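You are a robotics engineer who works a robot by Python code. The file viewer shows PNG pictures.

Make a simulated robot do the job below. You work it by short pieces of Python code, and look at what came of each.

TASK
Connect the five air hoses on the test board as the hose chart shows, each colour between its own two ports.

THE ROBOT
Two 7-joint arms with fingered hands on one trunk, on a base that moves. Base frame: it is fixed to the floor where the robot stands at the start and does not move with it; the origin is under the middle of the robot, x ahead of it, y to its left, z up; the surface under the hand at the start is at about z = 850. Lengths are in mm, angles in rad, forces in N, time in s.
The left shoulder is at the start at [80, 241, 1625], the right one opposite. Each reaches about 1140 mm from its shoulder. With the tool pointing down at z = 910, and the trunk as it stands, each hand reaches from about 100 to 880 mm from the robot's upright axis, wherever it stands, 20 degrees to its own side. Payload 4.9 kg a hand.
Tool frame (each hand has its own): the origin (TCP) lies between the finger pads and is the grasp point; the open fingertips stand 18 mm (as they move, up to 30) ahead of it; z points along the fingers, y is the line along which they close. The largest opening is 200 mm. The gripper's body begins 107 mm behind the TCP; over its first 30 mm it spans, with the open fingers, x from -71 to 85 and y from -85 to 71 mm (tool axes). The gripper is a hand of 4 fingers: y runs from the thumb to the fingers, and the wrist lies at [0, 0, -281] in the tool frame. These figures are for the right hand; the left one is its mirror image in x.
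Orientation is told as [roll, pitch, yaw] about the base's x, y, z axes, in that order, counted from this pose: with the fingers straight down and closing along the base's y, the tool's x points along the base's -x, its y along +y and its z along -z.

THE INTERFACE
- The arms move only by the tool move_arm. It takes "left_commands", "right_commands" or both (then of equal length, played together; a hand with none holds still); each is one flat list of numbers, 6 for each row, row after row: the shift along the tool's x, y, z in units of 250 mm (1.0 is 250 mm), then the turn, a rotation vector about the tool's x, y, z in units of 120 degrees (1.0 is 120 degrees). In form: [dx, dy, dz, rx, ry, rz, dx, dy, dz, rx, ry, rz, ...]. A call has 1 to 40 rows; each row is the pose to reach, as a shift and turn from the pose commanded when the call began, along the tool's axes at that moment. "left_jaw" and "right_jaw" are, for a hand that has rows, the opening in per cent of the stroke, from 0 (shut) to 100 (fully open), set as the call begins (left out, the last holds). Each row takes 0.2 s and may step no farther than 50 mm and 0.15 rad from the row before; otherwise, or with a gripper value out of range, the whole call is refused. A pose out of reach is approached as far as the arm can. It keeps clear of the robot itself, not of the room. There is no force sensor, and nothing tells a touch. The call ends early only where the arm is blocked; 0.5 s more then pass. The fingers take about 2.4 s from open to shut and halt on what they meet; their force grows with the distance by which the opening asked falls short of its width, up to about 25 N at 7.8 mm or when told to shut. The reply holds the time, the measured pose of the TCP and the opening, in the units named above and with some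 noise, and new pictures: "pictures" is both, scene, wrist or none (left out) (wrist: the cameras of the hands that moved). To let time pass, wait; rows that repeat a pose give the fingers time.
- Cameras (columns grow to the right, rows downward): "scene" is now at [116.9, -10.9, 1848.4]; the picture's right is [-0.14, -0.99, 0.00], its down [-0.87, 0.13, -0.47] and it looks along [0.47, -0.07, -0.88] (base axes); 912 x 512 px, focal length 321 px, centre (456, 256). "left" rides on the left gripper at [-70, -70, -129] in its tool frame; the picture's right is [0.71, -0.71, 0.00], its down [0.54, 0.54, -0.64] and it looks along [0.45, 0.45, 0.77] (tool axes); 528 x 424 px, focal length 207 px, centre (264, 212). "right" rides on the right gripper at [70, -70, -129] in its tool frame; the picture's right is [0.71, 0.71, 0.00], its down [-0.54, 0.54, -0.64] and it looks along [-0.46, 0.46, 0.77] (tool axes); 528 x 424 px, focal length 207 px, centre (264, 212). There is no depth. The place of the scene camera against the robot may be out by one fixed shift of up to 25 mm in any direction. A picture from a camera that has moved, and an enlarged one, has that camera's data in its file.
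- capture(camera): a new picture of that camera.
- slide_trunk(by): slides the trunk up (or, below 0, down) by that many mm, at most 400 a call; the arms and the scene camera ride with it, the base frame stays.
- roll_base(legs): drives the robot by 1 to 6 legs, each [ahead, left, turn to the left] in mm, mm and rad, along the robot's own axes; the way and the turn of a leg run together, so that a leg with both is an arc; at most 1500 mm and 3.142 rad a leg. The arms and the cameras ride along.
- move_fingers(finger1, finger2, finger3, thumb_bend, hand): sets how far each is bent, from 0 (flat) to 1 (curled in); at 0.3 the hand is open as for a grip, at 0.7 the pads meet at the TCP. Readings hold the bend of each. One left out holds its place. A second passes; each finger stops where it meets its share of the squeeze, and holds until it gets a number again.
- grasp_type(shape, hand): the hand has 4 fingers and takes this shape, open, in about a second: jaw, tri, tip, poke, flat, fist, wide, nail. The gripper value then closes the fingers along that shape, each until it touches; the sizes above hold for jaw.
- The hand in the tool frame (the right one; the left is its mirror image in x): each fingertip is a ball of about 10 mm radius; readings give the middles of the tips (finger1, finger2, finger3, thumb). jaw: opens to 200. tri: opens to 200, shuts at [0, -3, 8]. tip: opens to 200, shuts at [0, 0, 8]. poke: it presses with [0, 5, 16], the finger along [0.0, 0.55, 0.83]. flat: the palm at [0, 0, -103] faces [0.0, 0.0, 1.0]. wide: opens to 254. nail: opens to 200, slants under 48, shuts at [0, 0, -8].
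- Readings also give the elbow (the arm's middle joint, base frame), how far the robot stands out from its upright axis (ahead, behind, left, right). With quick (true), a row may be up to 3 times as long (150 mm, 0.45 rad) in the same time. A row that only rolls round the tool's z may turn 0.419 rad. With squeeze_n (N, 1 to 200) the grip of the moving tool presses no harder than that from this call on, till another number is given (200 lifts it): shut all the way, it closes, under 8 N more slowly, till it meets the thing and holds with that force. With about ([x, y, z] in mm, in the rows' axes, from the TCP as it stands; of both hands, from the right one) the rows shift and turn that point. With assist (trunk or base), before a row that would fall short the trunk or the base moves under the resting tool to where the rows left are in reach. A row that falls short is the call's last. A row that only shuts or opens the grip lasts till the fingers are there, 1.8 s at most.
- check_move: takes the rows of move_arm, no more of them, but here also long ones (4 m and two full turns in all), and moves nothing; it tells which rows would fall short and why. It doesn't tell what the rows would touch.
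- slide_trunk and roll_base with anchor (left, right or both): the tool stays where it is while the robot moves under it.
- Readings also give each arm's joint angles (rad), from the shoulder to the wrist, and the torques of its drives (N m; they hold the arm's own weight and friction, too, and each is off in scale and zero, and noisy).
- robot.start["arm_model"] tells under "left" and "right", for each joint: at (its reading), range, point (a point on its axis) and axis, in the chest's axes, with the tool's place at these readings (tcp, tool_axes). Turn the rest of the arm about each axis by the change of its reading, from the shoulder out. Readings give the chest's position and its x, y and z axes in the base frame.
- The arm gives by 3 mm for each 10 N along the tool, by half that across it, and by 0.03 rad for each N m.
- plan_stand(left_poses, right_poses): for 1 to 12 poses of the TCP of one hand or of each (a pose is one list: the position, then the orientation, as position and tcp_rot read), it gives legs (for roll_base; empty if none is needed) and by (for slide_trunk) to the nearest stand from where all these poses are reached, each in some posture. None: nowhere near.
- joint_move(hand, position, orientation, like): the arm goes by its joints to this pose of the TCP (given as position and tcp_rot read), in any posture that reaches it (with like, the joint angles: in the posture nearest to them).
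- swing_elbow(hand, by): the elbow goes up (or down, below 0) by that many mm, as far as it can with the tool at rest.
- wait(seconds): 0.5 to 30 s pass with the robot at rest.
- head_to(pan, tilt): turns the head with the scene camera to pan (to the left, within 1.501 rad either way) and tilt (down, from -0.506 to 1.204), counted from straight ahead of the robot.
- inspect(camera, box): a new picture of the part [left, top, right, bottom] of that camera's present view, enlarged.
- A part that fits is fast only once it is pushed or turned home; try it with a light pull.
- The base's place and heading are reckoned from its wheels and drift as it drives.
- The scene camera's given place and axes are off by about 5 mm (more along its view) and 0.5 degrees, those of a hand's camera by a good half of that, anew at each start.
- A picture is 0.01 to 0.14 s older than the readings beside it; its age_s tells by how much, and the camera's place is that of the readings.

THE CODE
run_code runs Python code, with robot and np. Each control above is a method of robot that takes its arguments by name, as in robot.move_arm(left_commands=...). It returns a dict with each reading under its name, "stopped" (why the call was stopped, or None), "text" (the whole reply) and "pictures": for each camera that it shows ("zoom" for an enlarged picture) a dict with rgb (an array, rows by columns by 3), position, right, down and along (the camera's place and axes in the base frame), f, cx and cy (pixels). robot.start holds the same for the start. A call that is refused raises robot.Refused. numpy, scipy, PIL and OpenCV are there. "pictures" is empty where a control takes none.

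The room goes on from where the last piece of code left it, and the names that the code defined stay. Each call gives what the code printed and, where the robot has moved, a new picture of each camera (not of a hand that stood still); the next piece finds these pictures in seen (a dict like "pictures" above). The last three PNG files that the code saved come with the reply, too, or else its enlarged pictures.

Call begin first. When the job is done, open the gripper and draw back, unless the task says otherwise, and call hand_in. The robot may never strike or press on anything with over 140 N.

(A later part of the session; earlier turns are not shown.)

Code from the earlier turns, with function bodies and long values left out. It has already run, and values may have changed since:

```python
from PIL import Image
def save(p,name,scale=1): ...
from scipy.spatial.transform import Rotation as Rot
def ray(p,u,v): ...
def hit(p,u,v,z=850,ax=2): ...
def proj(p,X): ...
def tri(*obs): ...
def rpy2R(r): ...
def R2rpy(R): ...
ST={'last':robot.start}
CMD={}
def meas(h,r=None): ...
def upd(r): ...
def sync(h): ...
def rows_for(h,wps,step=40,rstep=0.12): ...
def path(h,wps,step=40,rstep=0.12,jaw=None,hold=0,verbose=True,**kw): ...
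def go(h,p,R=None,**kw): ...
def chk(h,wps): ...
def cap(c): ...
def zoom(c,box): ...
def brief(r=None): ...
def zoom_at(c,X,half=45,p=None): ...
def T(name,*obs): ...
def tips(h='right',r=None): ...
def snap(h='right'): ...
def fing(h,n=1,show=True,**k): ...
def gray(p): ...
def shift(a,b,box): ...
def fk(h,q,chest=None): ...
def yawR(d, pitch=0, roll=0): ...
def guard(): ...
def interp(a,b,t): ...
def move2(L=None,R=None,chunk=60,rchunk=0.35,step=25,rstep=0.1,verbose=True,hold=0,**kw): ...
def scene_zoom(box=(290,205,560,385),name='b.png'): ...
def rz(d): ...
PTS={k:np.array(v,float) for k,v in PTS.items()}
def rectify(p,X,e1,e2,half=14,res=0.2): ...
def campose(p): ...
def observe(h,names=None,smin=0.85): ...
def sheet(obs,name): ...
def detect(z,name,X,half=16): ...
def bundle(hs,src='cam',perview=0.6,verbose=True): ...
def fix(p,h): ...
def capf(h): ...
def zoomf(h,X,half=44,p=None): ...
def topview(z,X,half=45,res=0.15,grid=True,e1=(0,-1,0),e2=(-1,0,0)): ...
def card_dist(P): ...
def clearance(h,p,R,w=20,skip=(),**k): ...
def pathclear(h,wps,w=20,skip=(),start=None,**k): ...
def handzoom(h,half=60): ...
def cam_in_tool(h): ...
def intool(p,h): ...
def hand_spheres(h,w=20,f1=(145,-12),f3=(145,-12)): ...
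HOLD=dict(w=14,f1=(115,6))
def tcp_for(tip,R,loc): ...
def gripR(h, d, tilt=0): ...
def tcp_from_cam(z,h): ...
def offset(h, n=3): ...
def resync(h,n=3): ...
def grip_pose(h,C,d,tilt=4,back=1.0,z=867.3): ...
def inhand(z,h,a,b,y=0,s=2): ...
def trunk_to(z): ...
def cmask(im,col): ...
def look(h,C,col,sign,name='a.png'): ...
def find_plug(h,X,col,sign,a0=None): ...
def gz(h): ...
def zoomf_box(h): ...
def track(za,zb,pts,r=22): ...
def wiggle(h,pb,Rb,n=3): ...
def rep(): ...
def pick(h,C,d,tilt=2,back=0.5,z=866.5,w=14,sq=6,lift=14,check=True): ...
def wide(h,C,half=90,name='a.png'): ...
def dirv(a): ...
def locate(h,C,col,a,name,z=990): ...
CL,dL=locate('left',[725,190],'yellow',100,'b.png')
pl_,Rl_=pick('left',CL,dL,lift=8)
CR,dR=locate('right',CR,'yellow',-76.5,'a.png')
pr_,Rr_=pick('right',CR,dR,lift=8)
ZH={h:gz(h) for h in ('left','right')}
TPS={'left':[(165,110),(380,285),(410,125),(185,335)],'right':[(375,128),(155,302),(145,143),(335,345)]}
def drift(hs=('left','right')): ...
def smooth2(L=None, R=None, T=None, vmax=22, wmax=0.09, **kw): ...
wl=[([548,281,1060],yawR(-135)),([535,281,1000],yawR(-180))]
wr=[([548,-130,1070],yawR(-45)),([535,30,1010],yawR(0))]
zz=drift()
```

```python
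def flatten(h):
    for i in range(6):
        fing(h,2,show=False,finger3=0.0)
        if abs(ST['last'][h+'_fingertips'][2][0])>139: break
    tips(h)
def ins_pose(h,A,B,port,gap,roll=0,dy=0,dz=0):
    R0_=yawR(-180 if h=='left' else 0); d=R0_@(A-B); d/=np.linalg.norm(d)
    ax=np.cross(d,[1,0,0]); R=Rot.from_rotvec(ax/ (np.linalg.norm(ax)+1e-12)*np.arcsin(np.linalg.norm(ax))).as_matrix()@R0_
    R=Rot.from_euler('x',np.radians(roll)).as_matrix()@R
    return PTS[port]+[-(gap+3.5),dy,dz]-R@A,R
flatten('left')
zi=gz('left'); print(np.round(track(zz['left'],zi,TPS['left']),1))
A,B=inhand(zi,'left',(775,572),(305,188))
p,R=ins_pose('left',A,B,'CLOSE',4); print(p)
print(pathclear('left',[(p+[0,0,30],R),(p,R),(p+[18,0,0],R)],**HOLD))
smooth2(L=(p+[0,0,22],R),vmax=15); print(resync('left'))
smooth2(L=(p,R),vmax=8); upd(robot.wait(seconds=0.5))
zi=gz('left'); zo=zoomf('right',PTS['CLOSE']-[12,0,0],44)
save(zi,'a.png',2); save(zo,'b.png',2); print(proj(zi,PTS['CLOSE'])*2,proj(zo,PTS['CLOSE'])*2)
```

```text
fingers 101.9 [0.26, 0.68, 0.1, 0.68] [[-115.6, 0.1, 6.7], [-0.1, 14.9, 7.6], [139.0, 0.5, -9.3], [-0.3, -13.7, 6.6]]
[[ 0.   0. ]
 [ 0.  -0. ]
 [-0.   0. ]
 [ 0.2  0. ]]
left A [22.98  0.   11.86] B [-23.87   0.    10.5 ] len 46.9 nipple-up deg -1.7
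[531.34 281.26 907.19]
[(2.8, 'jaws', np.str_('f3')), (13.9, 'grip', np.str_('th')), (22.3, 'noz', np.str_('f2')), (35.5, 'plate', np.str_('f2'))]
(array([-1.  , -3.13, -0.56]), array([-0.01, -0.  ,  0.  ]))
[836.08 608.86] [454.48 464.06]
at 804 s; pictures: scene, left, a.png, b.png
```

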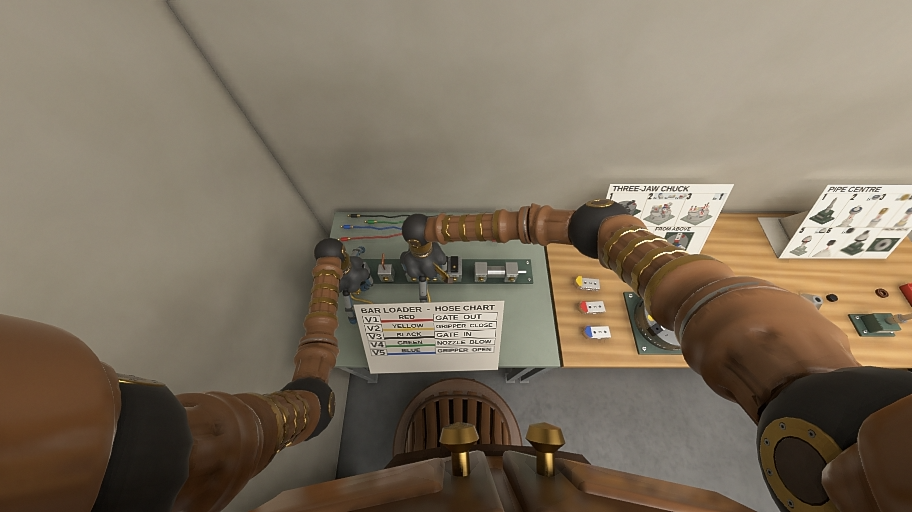

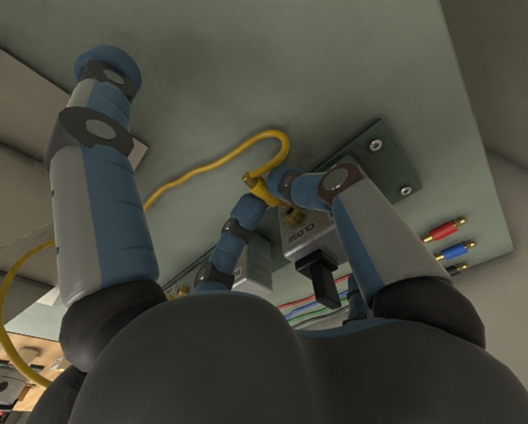

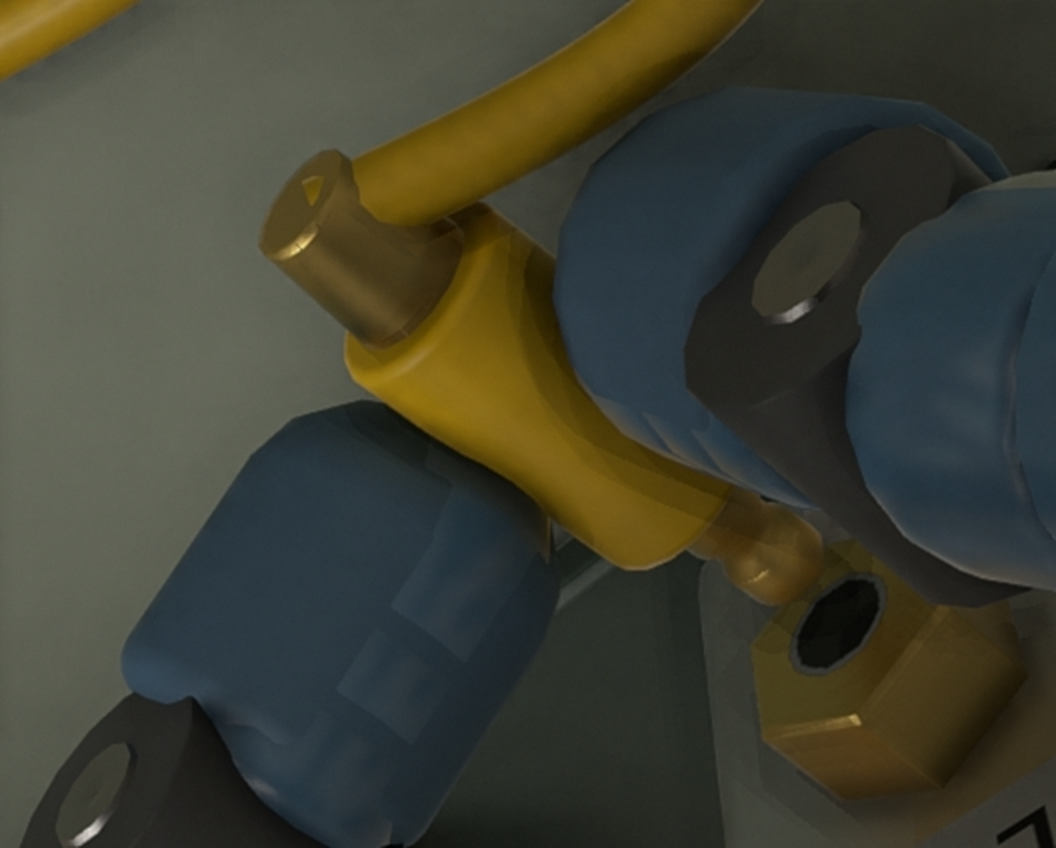

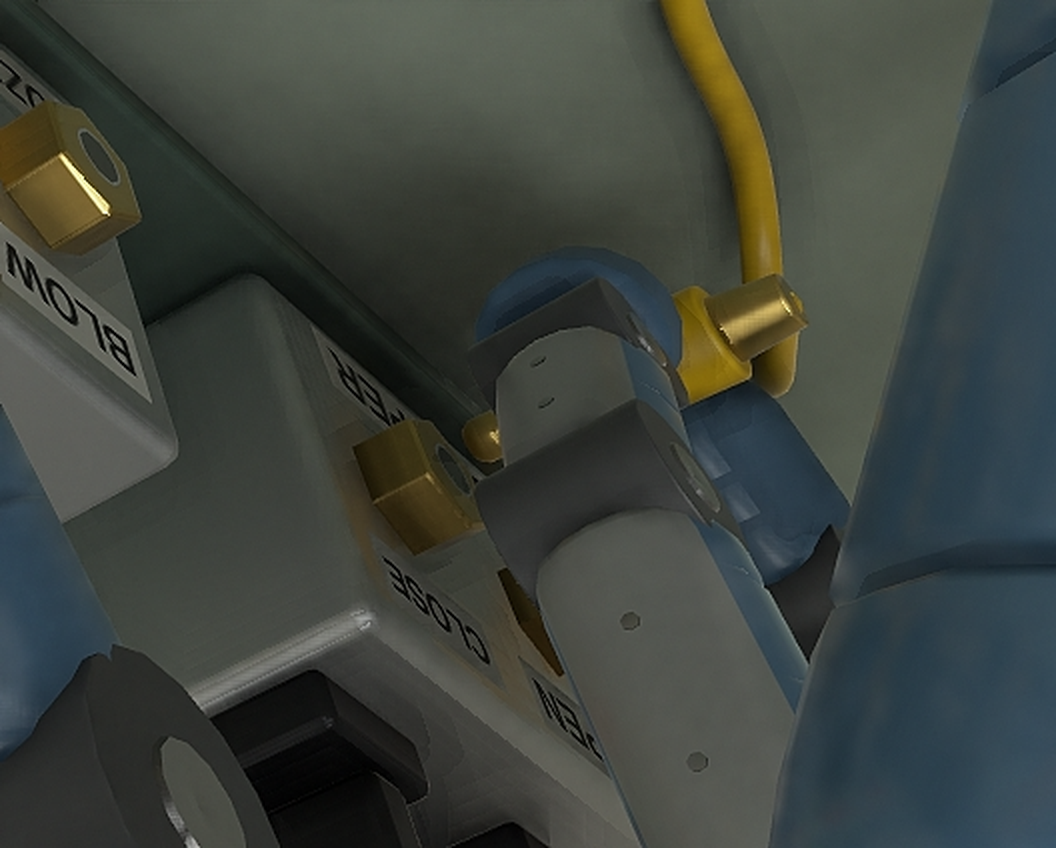

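```python
def anchor(z,uv,X,s=2):
    o,d=ray(z,uv[0]/s,uv[1]/s); v=X-o; q=dict(z); q['position']=o+(v-d*(v@d)); return q
def twoview(h,port,zi,hi,ai,bi,zo,ho,ao,bo,s=2):
    X=PTS[port]; q1=anchor(zi,hi,X); q2=anchor(zo,ho,X)
    Aw,e1=tri((q1,ai[0]/s,ai[1]/s),(q2,ao[0]/s,ao[1]/s)); Bw,e2=tri((q1,bi[0]/s,bi[1]/s),(q2,bo[0]/s,bo[1]/s))
    d=Aw-Bw; L=np.linalg.norm(d); d/=L
    pt,Rt=tcp_from_cam(q1,h)
    print('A-port',Aw-X,e1,'B-port',Bw-X,e2,'len',round(L,1),'yaw/pitch deg',np.degrees(d[1:]))
    print('in tool A',Rt.T@(Aw-pt),'B',Rt.T@(Bw-pt)); return Aw,Bw
def align(h,port,Aw,Bw,gap,rot=True):
    # turn about the nipple so that the axis is +x, then shift the nipple to the bore's axis
    d=(Aw-Bw)/np.linalg.norm(Aw-Bw); ax=np.cross(d,[1,0,0]); dR=Rot.from_rotvec(ax if rot else ax*0).as_matrix()
    p,R=CMD[h]; return PTS[port]-[gap+3.5,0,0]+dR@(p-Aw), dR@R
Aw,Bw=twoview('left','CLOSE',zi,(838,624),(772,553),(305,205),zo,(453,467),(487,438),(789,300))
inhand(zi,'left',(772,553),(305,205))
print(align('left','CLOSE',Aw,Bw,1.5)[0]-CMD['left'][0])
```

```text
A-port [-6.81  0.01 -2.17] [0.5, 0.5] B-port [-53.41  -0.56   1.04] [0.3, 0.3] len 46.7 yaw/pitch deg [ 0.69 -3.93]
in tool A [23.44  0.03 14.05] B [-23.05   0.47   9.49]
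left A [22.88  0.   14.07] B [-23.68   0.     8.54] len 46.9 nipple-up deg -6.8
[0.95 0.29 0.49]
at 804 s; pictures: none, as the robot has not moved
```

```python
p,R=align('left','CLOSE',Aw,Bw,1.5)
smooth2(L=(p,R),vmax=3,wmax=0.02); upd(robot.wait(seconds=0.5))
ims=[]
def both(h,port):
    o='right' if h=='left' else 'left'
    zi=gz(h); zo=zoomf(o,PTS[port]-[12,0,0],44); ims.append(np.hstack([np.asarray(zi['rgb']),np.asarray(zo['rgb'])])); return zi,zo
both('left','CLOSE')
for dx in [5,10]:
    move2(L=(p+[dx,0,0],R),step=1.5,hold=2); both('left','CLOSE')
Image.fromarray(np.vstack(ims)).save('a.png'); tips('left')
```

```text
left at [537.3 281.6 907.6] err [ 0.01  0.05 -0.08] rerr [3. 0. 4.] elbow [122.8, 187.4, 1311.6] q [ 1.46  0.04 -1.23  1.35  0.06 -1.27 -1.82]
left at [542.2 281.8 907. ] err [-0.09  0.25 -0.68] rerr [3. 1. 4.] elbow [125.0, 196.9, 1314.4] q [ 1.44  0.06 -1.24  1.35  0.08 -1.27 -1.79]
fingers 101.9 [0.26, 0.69, 0.1, 0.68] [[-115.6, 0.1, 6.7], [-2.5, 14.0, 7.5], [139.0, 0.5, -9.3], [-0.3, -13.7, 6.6]]
at 809 s; pictures: scene, left, a.png
```

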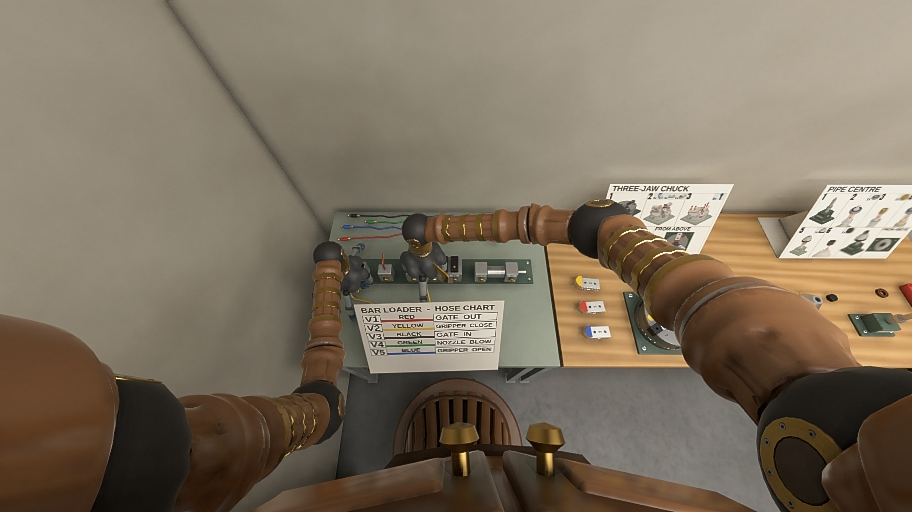

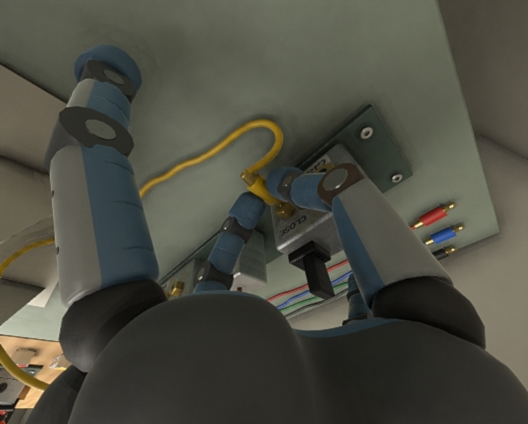

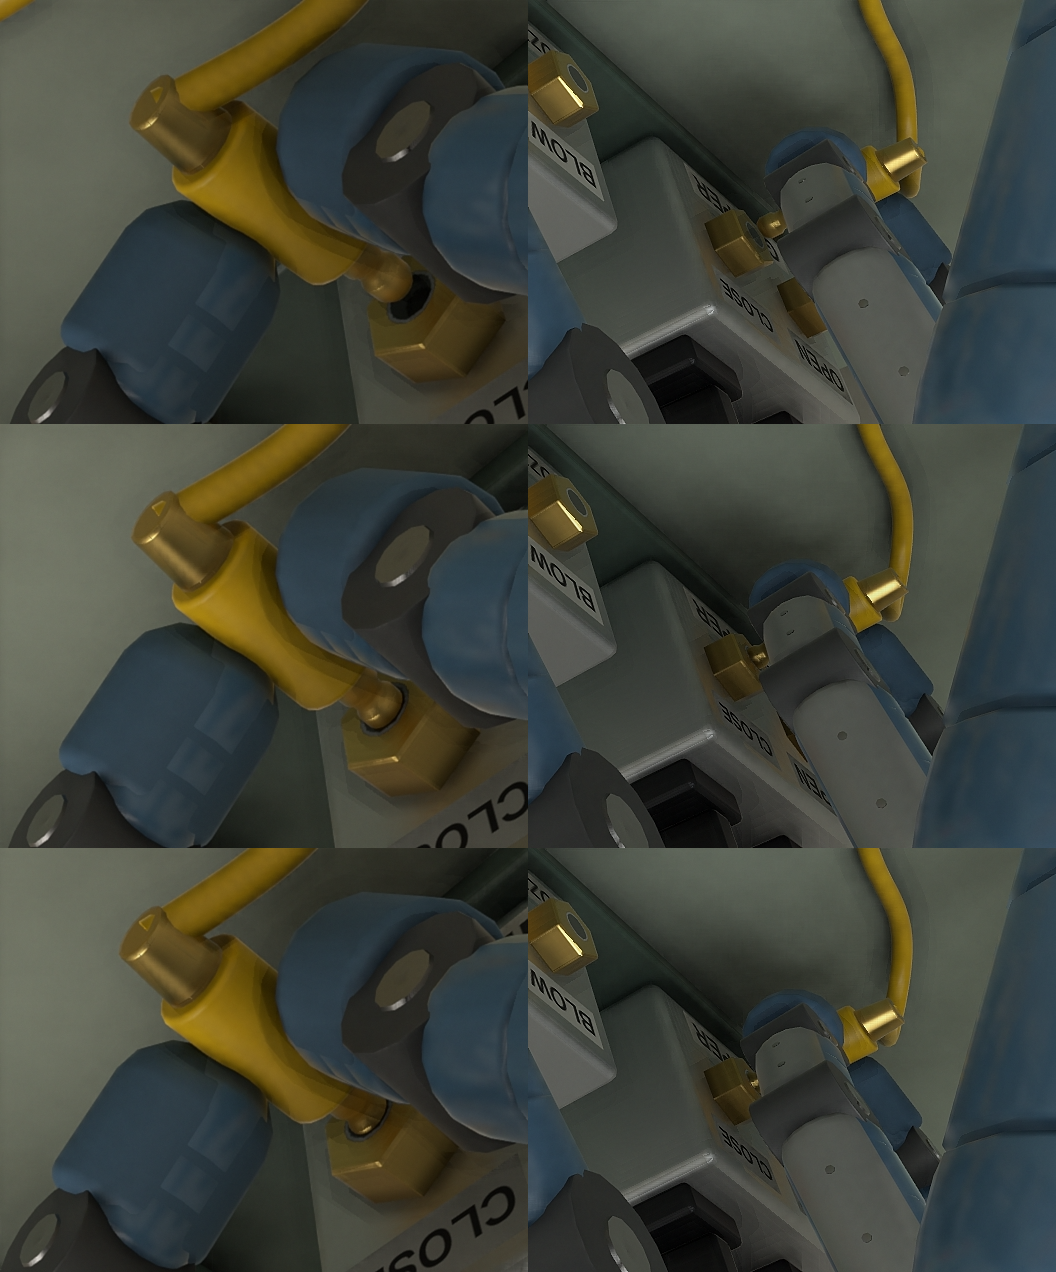

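```python
ims=[]
move2(L=(p+[10,0,0],R),hold=3,squeeze_n=18); tips('left'); both('left','CLOSE')
for dx in [14,18]:
    move2(L=(p+[dx,0,0],R),step=1.5,hold=2); both('left','CLOSE'); tips('left')
Image.fromarray(np.vstack(ims)).save('a.png')
```

```text
left at [542.3 281.7 907. ] err [ 0.01  0.15 -0.68] rerr [3. 1. 4.] elbow [125.0, 196.9, 1314.4] q [ 1.44  0.06 -1.24  1.35  0.08 -1.27 -1.79]
fingers 101.9 [0.26, 0.69, 0.1, 0.68] [[-115.6, 0.1, 6.7], [-2.5, 14.0, 7.5], [139.0, 0.5, -9.3], [-0.3, -13.7, 6.6]]
left at [545.7 282.8 907.3] err [-0.59  1.25 -0.38] rerr [3. 1. 2.] elbow [127.2, 202.8, 1312.0] q [ 1.41  0.08 -1.24  1.34  0.1  -1.26 -1.77]
fingers 101.7 [0.26, 0.69, 0.1, 0.68] [[-115.6, 0.1, 6.7], [-2.2, 14.2, 6.8], [139.0, 0.5, -9.3], [-0.2, -12.4, 6.4]]
left at [548.8 281.1 909.3] err [-1.49 -0.45  1.62] rerr [3. 1. 4.] elbow [131.2, 214.6, 1316.3] q [ 1.39  0.1  -1.25  1.33  0.11 -1.26 -1.74]
fingers 101.7 [0.26, 0.7, 0.1, 0.68] [[-115.6, 0.1, 6.7], [-2.6, 12.6, 7.0], [139.0, 0.5, -9.3], [-0.2, -12.4, 6.4]]
at 812 s; pictures: scene, left, a.png
```

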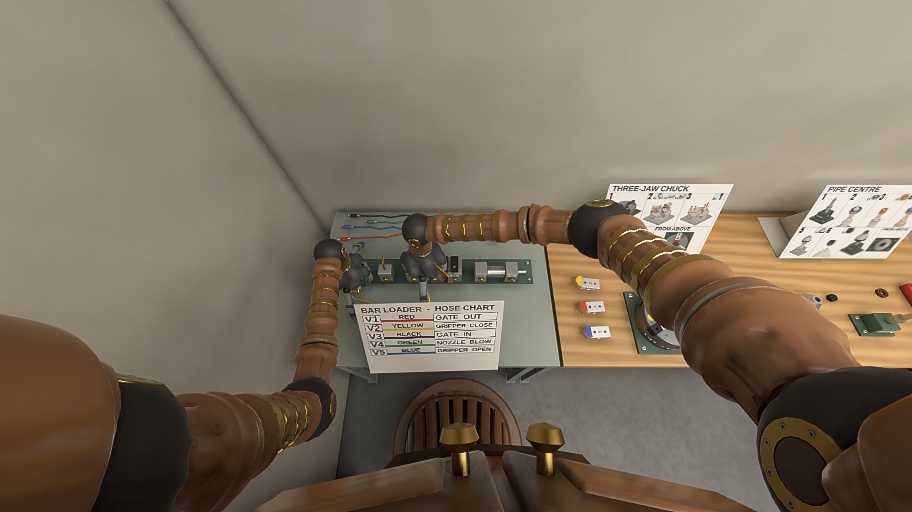

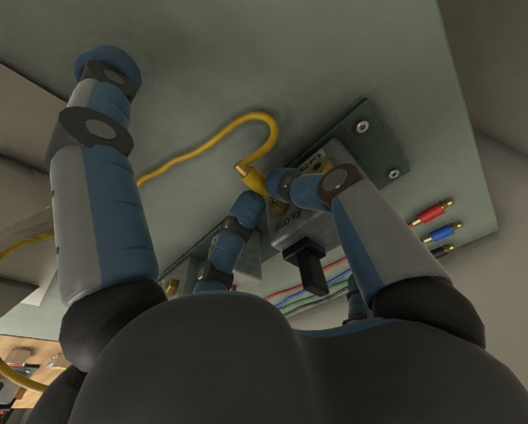

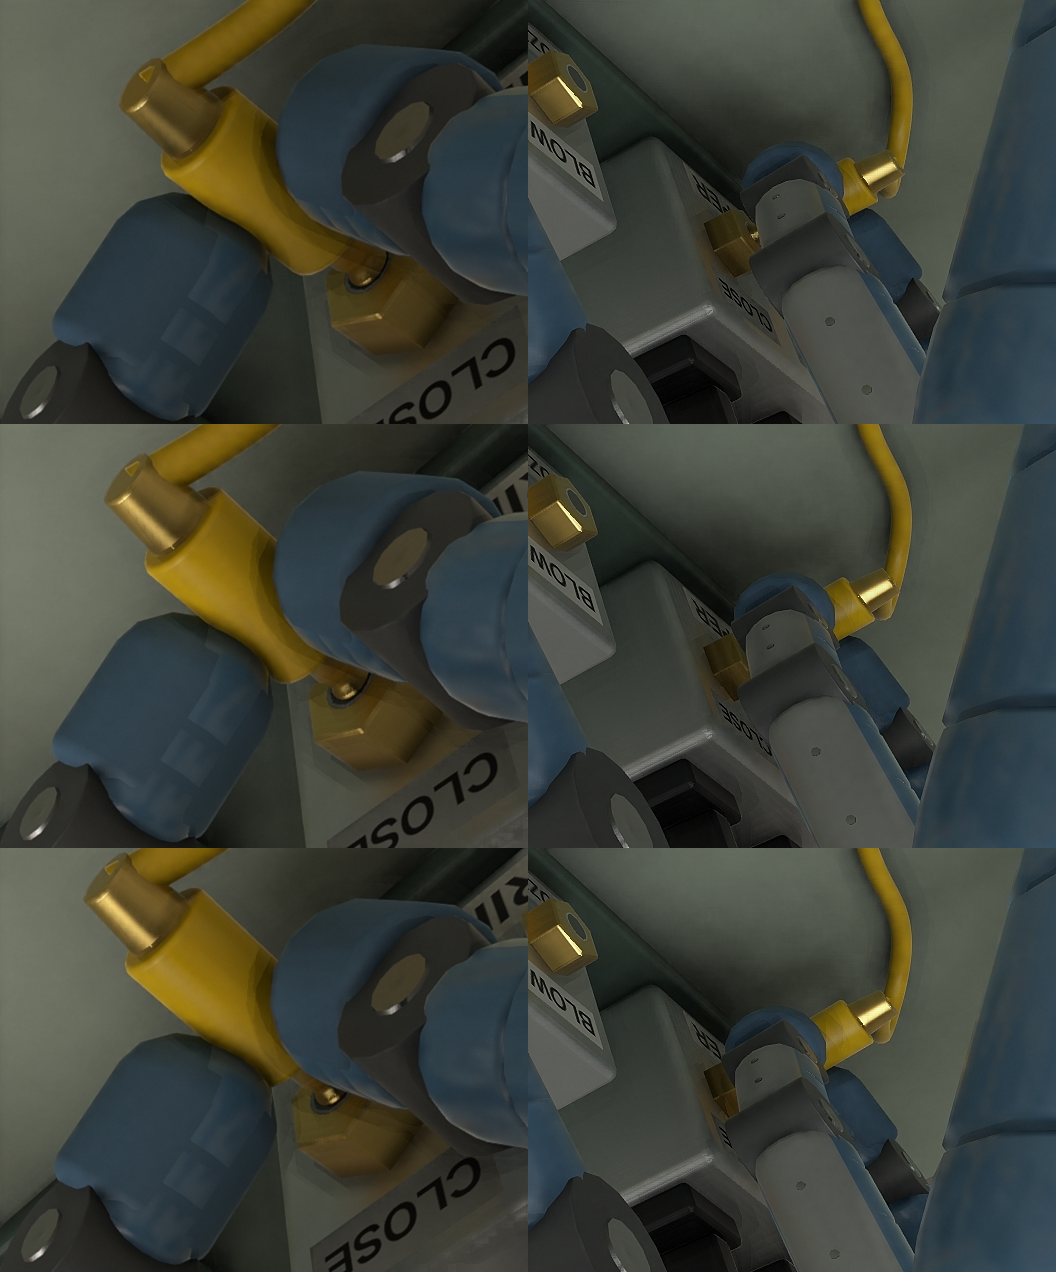

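```python
ims=[]
move2(L=(p+[16.5,0,0],R),hold=1,squeeze_n=25,verbose=False)
fing('left',2,finger2=0.75,thumb_bend=0.73); both('left','CLOSE')
for dx in [20,23]:
    move2(L=(p+[dx,0,0],R),step=1.5,hold=2); both('left','CLOSE'); tips('left')
Image.fromarray(np.vstack(ims)).save('a.png')
```

```text
fingers 101.4 [0.26, 0.7, 0.1, 0.7] [[-115.6, 0.1, 6.7], [-0.7, 10.9, 6.0], [139.0, 0.5, -9.3], [-0.2, -10.5, 8.9]]
left at [551.  282.8 909.2] err [-1.29  1.25  1.52] rerr [3. 4. 5.] elbow [127.7, 216.1, 1315.0] q [ 1.37  0.12 -1.25  1.33  0.12 -1.27 -1.73]
fingers 101.4 [0.26, 0.7, 0.1, 0.7] [[-115.6, 0.1, 6.7], [-2.4, 11.3, 5.5], [139.0, 0.5, -9.3], [-0.2, -10.5, 8.9]]
left at [555.5 281.3 909.5] err [ 0.21 -0.25  1.82] rerr [3. 2. 4.] elbow [136.4, 223.8, 1317.6] q [ 1.35  0.13 -1.25  1.32  0.14 -1.26 -1.71]
fingers 101.5 [0.26, 0.71, 0.1, 0.7] [[-115.6, 0.1, 6.7], [-2.0, 10.0, 6.2], [139.0, 0.5, -9.3], [0.2, -7.4, 8.3]]
at 816 s; pictures: scene, left, a.png
```

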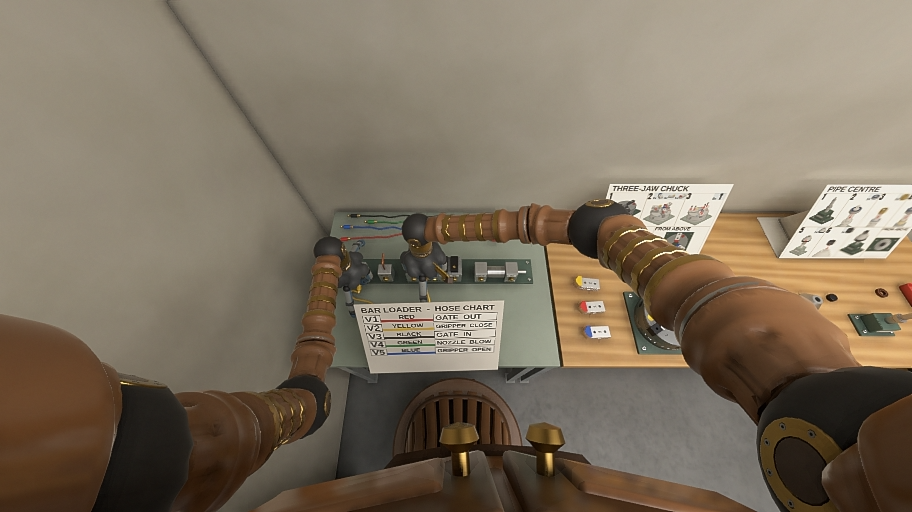

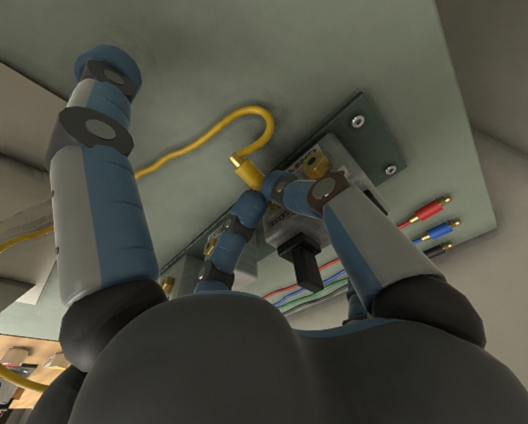

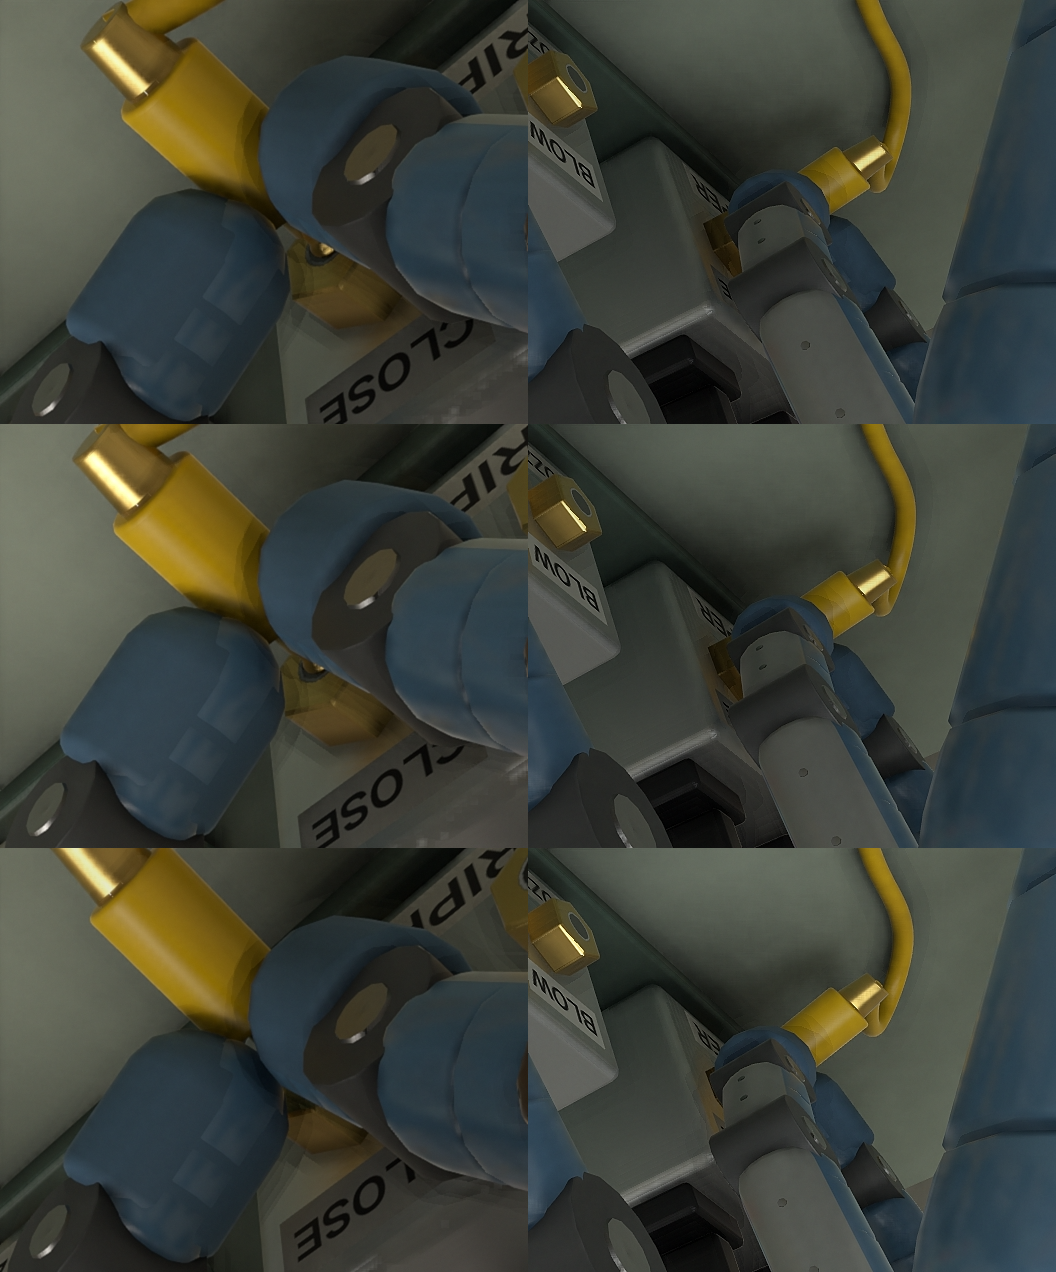

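```python
ims=[]
fing('left',2,finger2=0.66,thumb_bend=0.65); zi,zo=both('left','CLOSE')
save(zo,'b.png',2); zi=zoomf('left',PTS['CLOSE']-[20,0,5],50); save(zi,'a.png',2)
```

```text
fingers 103.2 [0.26, 0.66, 0.1, 0.65] [[-115.6, 0.1, 6.7], [0.3, 19.7, 7.8], [139.0, 0.5, -9.3], [-0.5, -22.2, 8.0]]
at 819 s; pictures: scene, b.png, a.png
```

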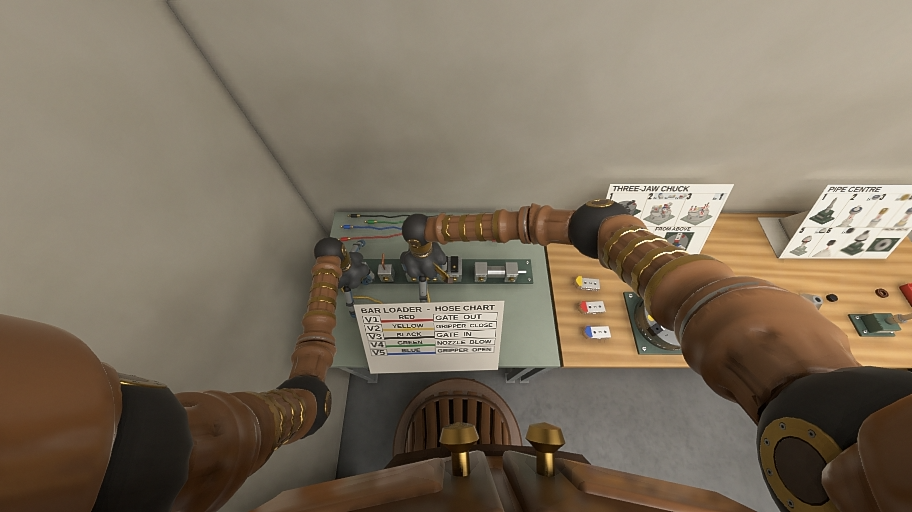

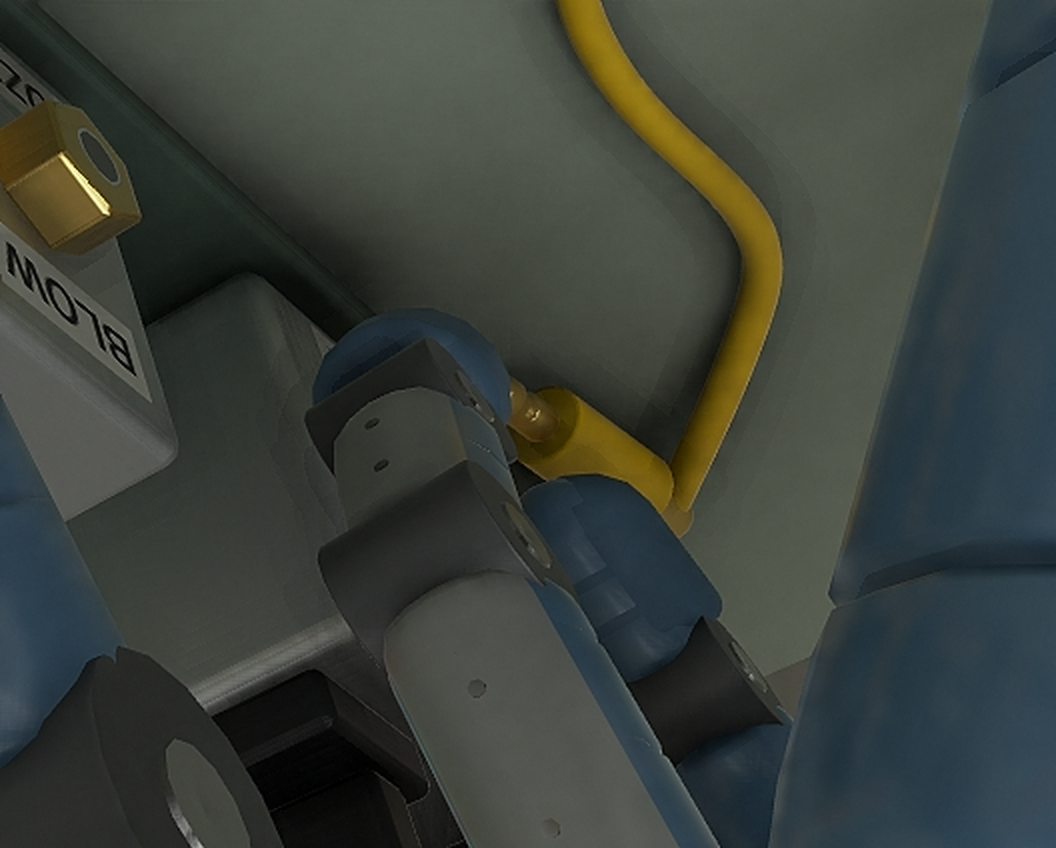

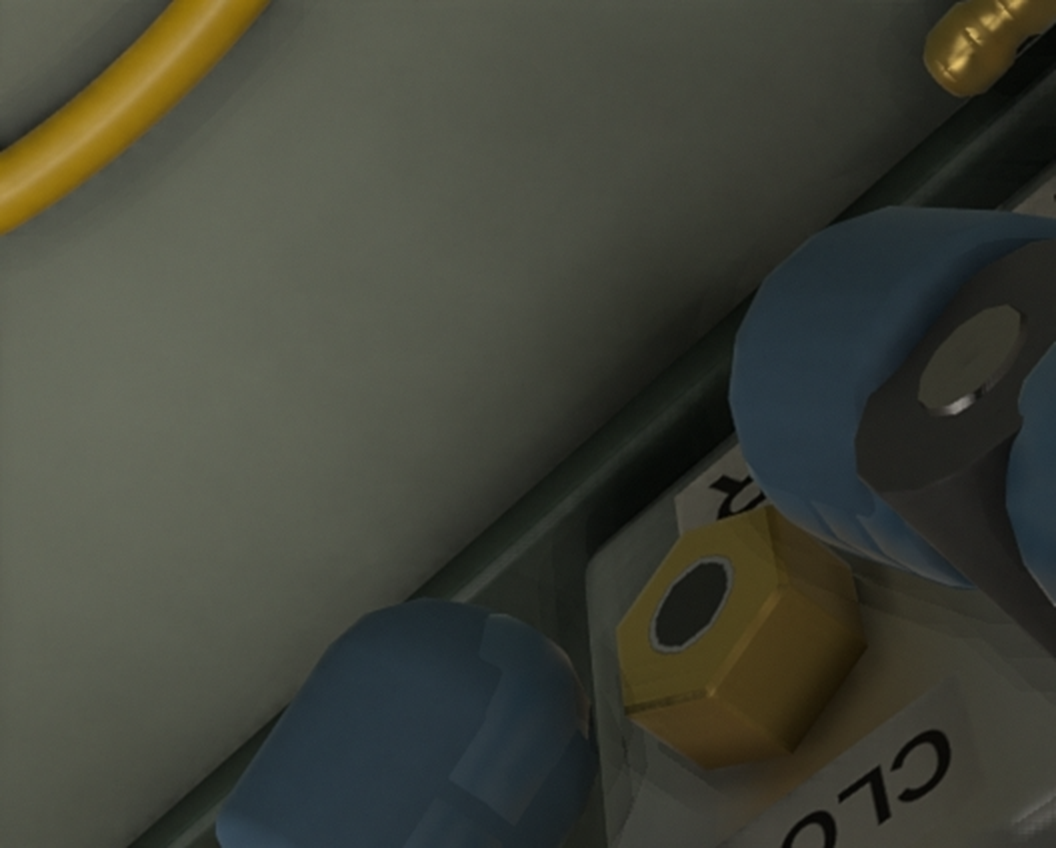

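```python
smooth2(L=([535,281,1005],yawR(-180)),squeeze_n=200)
upd(robot.grasp_type(shape='tip',hand='left'))
za=gz('right')
go('right',CMD['right'][0],jaw=0,hold=4,squeeze_n=22,verbose=False); tips()
zb=gz('right'); print(np.round(track(za,zb,TPS['right']),1))
flatten('right')
zc=gz('right'); print(np.round(track(za,zc,TPS['right']),1))
save(zc,'a.png',2)
```

```text
tip 11.3 [0.26, 0.7, 0.26, 0.68] [[116.0, -0.3, 5.9], [-0.9, 12.9, 6.7], [-115.0, -0.3, 6.2], [0.1, -12.8, 6.9]]
[[ 0.   2.6]
 [-4.8 -0.2]
 [ 3.1  3.8]
 [-6.5  3. ]]
fingers 100.8 [0.26, 0.7, 0.0, 0.68] [[115.3, 0.6, 7.9], [-1.5, 13.6, 6.4], [-141.1, -0.2, -9.8], [0.1, -12.8, 6.9]]
[[-1.   1. ]
 [-4.9 -1.2]
 [ 3.1  3.8]
 [-7.1  0.9]]
at 828 s; pictures: scene, right, left, a.png
```

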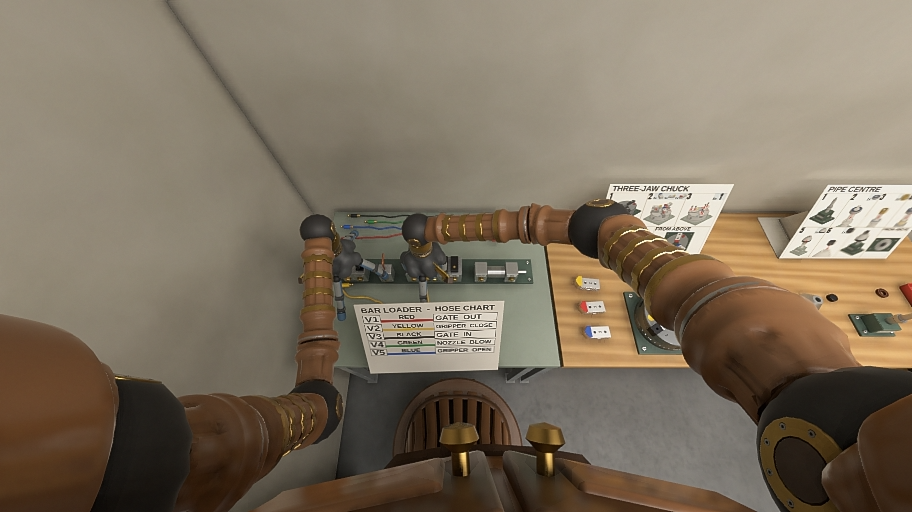

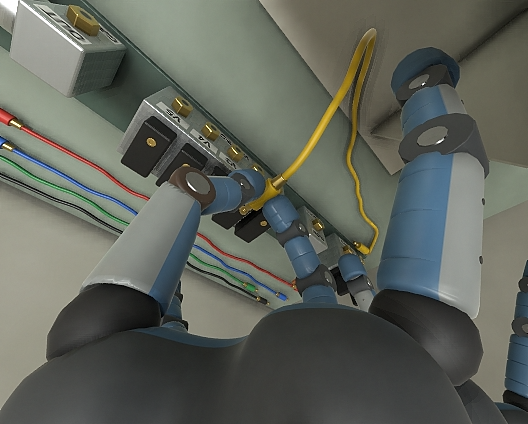

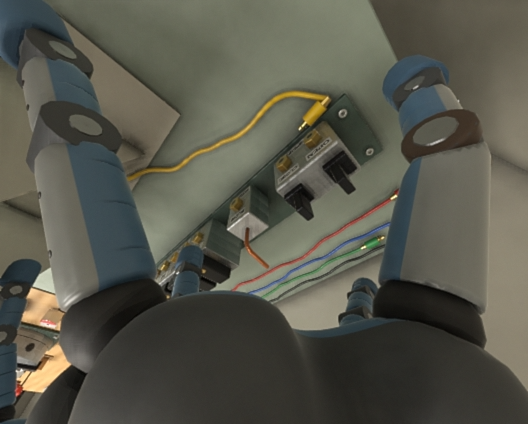

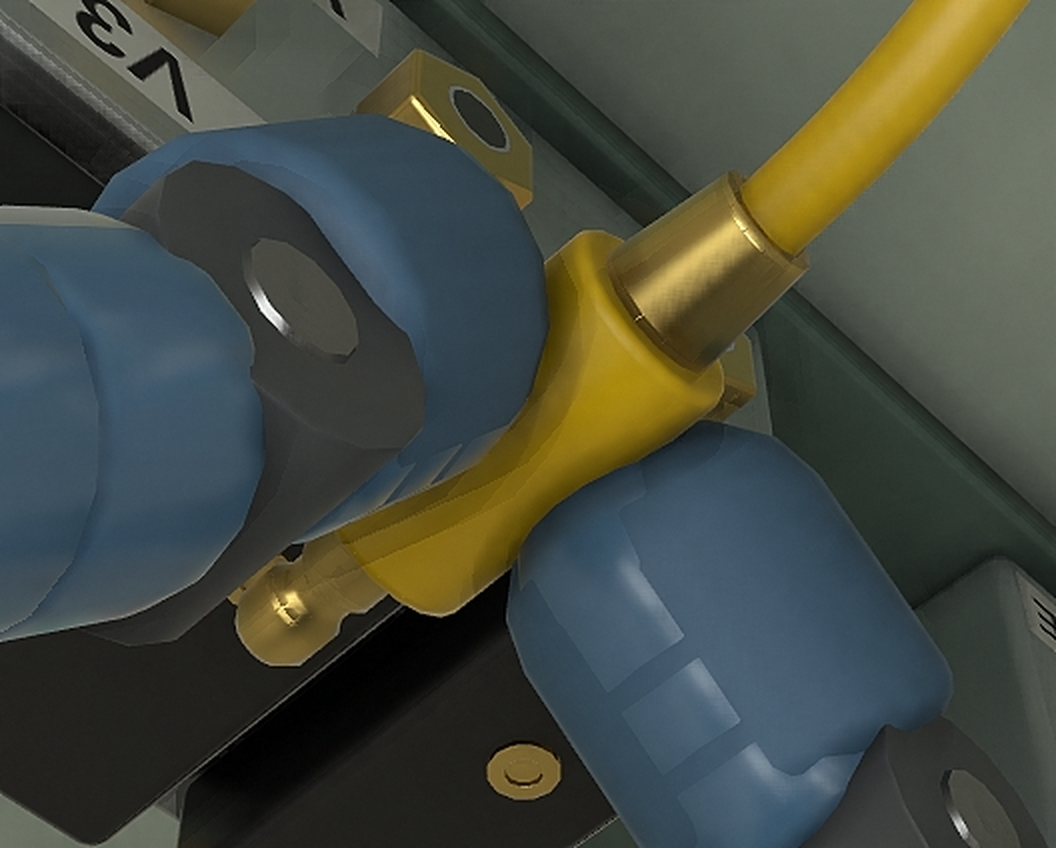

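```python
go('left',CMD['left'][0],jaw=8,hold=12,verbose=False)
A,B=inhand(zc,'right',(287,614),(768,215))
p,R=ins_pose('right',A,B,'V2',3); print(p)
print(pathclear('right',[(p+[0,0,30],R),(p,R),(p+[18,0,0],R)],**HOLD))
smooth2(R=(p+[1,0,22],R),vmax=18); print(resync('right'))
smooth2(R=(p,R),vmax=8); upd(robot.wait(seconds=0.5))
ims=[]; zi,zo=both('right','V2')
save(zi,'a.png',2); save(zo,'b.png',2); print(proj(zi,PTS['V2'])*2,proj(zo,PTS['V2'])*2); tips()
```

```text
right A [-25.54   0.    11.61] B [22.23  0.   12.42] len 47.8 nipple-up deg 1.0
[530.31  49.91 908.04]
[(1.5, 'coil', np.str_('f3')), (10.5, 'man', np.str_('f3')), (29.1, 'card', np.str_('cam')), (36.9, 'plate', np.str_('f2'))]
(array([ 1.42, -0.93,  0.15]), array([-0., -0., -0.]))
[243.71 650.49] [597.7  463.61]
fingers 100.8 [0.26, 0.7, 0.0, 0.68] [[115.3, 0.6, 7.9], [-1.5, 13.6, 6.4], [-141.1, -0.2, -9.8], [0.1, -12.8, 6.9]]
at 840 s; pictures: scene, right, left, a.png, b.png
```

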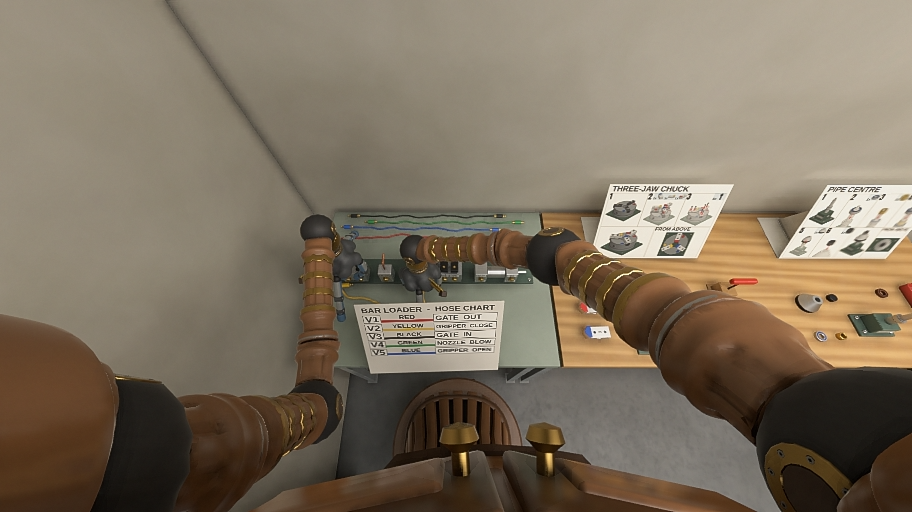

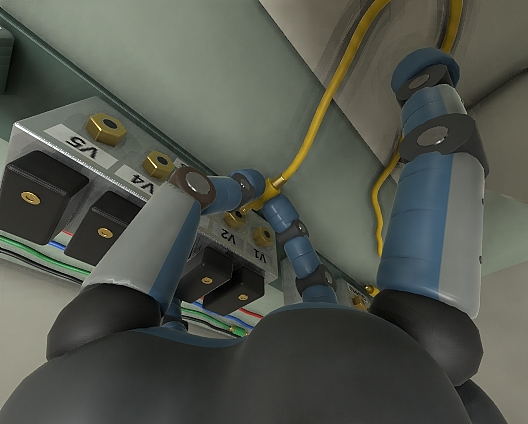

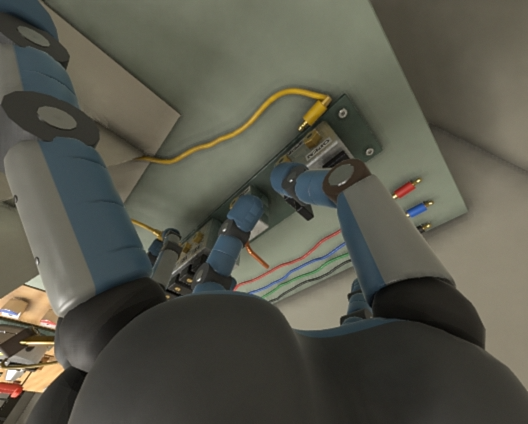

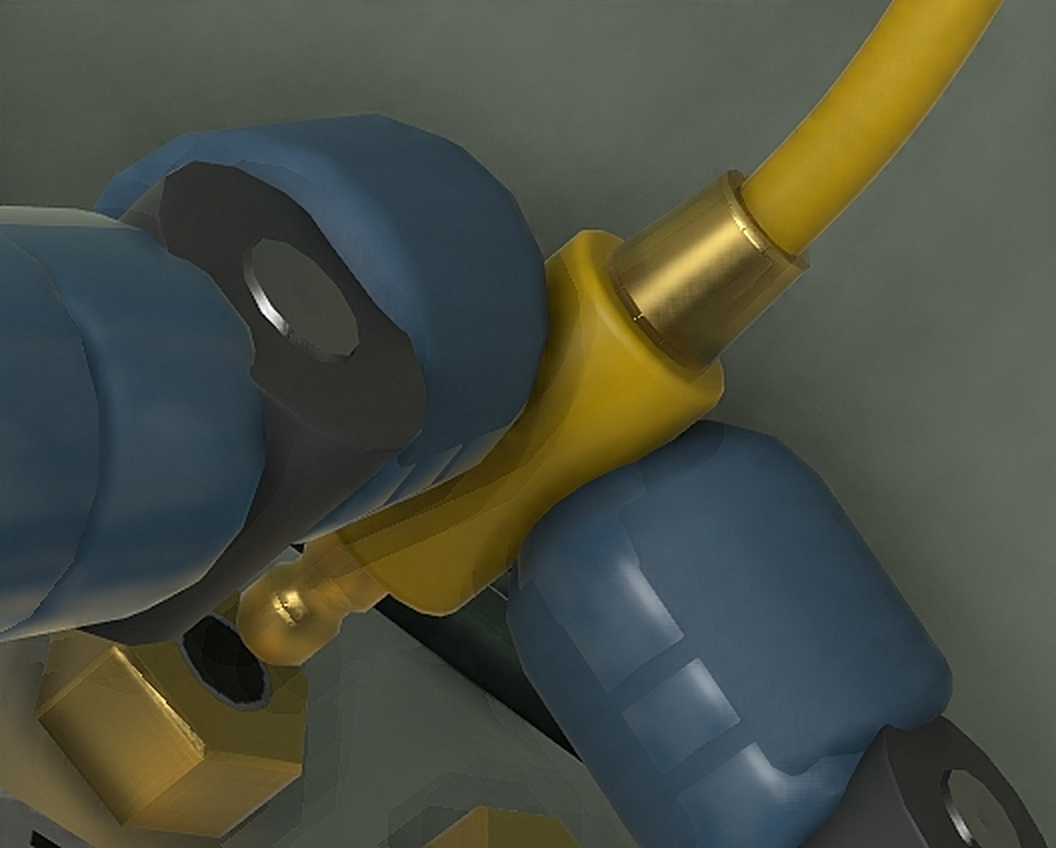

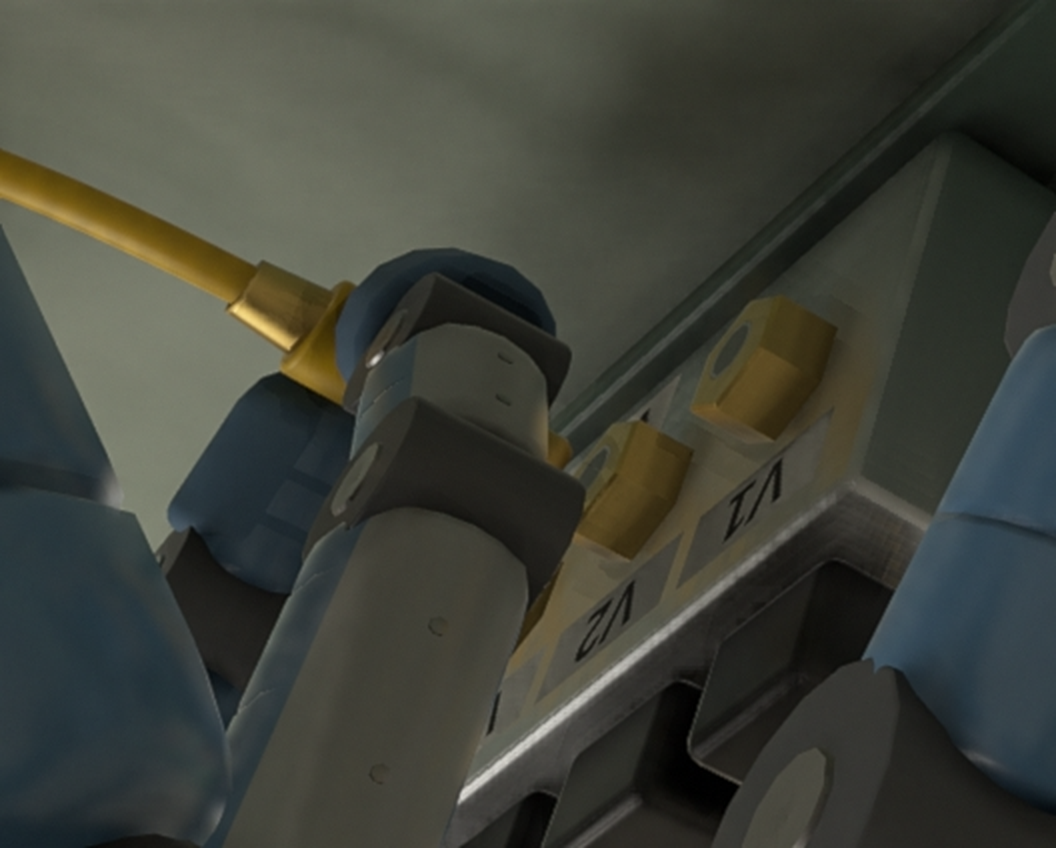

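```python
Aw,Bw=twoview('right','V2',zi,(226,661),(287,614),(768,215),zo,(593,470),(548,454),(243,286))
p,R=align('right','V2',Aw,Bw,2); print(p-CMD['right'][0])
smooth2(R=(p,R),vmax=3,wmax=0.02)
ims=[]
for dx in [7,13,17]:
    move2(R=(p+[dx,0,0],R),step=2,hold=1); both('right','V2'); tips()
Image.fromarray(np.vstack(ims)).save('a.png')
```

```text
A-port [-7.09 -0.22  0.99] [0.2, 0.2] B-port [-54.38   0.1    0.6 ] [0.1, 0.1] len 47.3 yaw/pitch deg [-0.39  0.48]
in tool A [-24.43  -0.95   9.65] B [22.86 -0.8  10.81]
[ 1.68  0.05 -0.79]
right at [538.6  49.8 906.5] err [-0.39 -0.16 -0.76] rerr [1. 3. 0.] elbow [387.9, -245.1, 1441.6] q [-0.12  0.8  -1.76  0.83  1.06 -0.97 -0.4 ]
fingers 100.8 [0.26, 0.7, 0.0, 0.68] [[115.3, 0.6, 7.9], [-1.3, 12.6, 6.3], [-141.1, -0.2, -9.8], [0.1, -12.8, 6.9]]
right at [542.5  50.7 907.6] err [-2.49  0.74  0.34] rerr [2. 7. 1.] elbow [387.4, -236.4, 1443.5] q [-0.13  0.8  -1.75  0.81  1.08 -0.97 -0.42]
fingers 100.8 [0.26, 0.7, 0.0, 0.68] [[115.3, 0.6, 7.9], [0.0, 12.5, 5.9], [-141.1, -0.2, -9.8], [0.1, -12.8, 6.9]]
right at [544.8  50.1 907.2] err [-4.19  0.14 -0.06] rerr [2. 9. 0.] elbow [385.0, -234.7, 1440.6] q [-0.14  0.8  -1.74  0.78  1.09 -0.97 -0.44]
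fingers 100.8 [0.26, 0.7, 0.0, 0.68] [[115.3, 0.6, 7.9], [0.0, 11.9, 5.9], [-141.1, -0.2, -9.8], [0.1, -12.8, 6.9]]
at 843 s; pictures: scene, right, a.png
```

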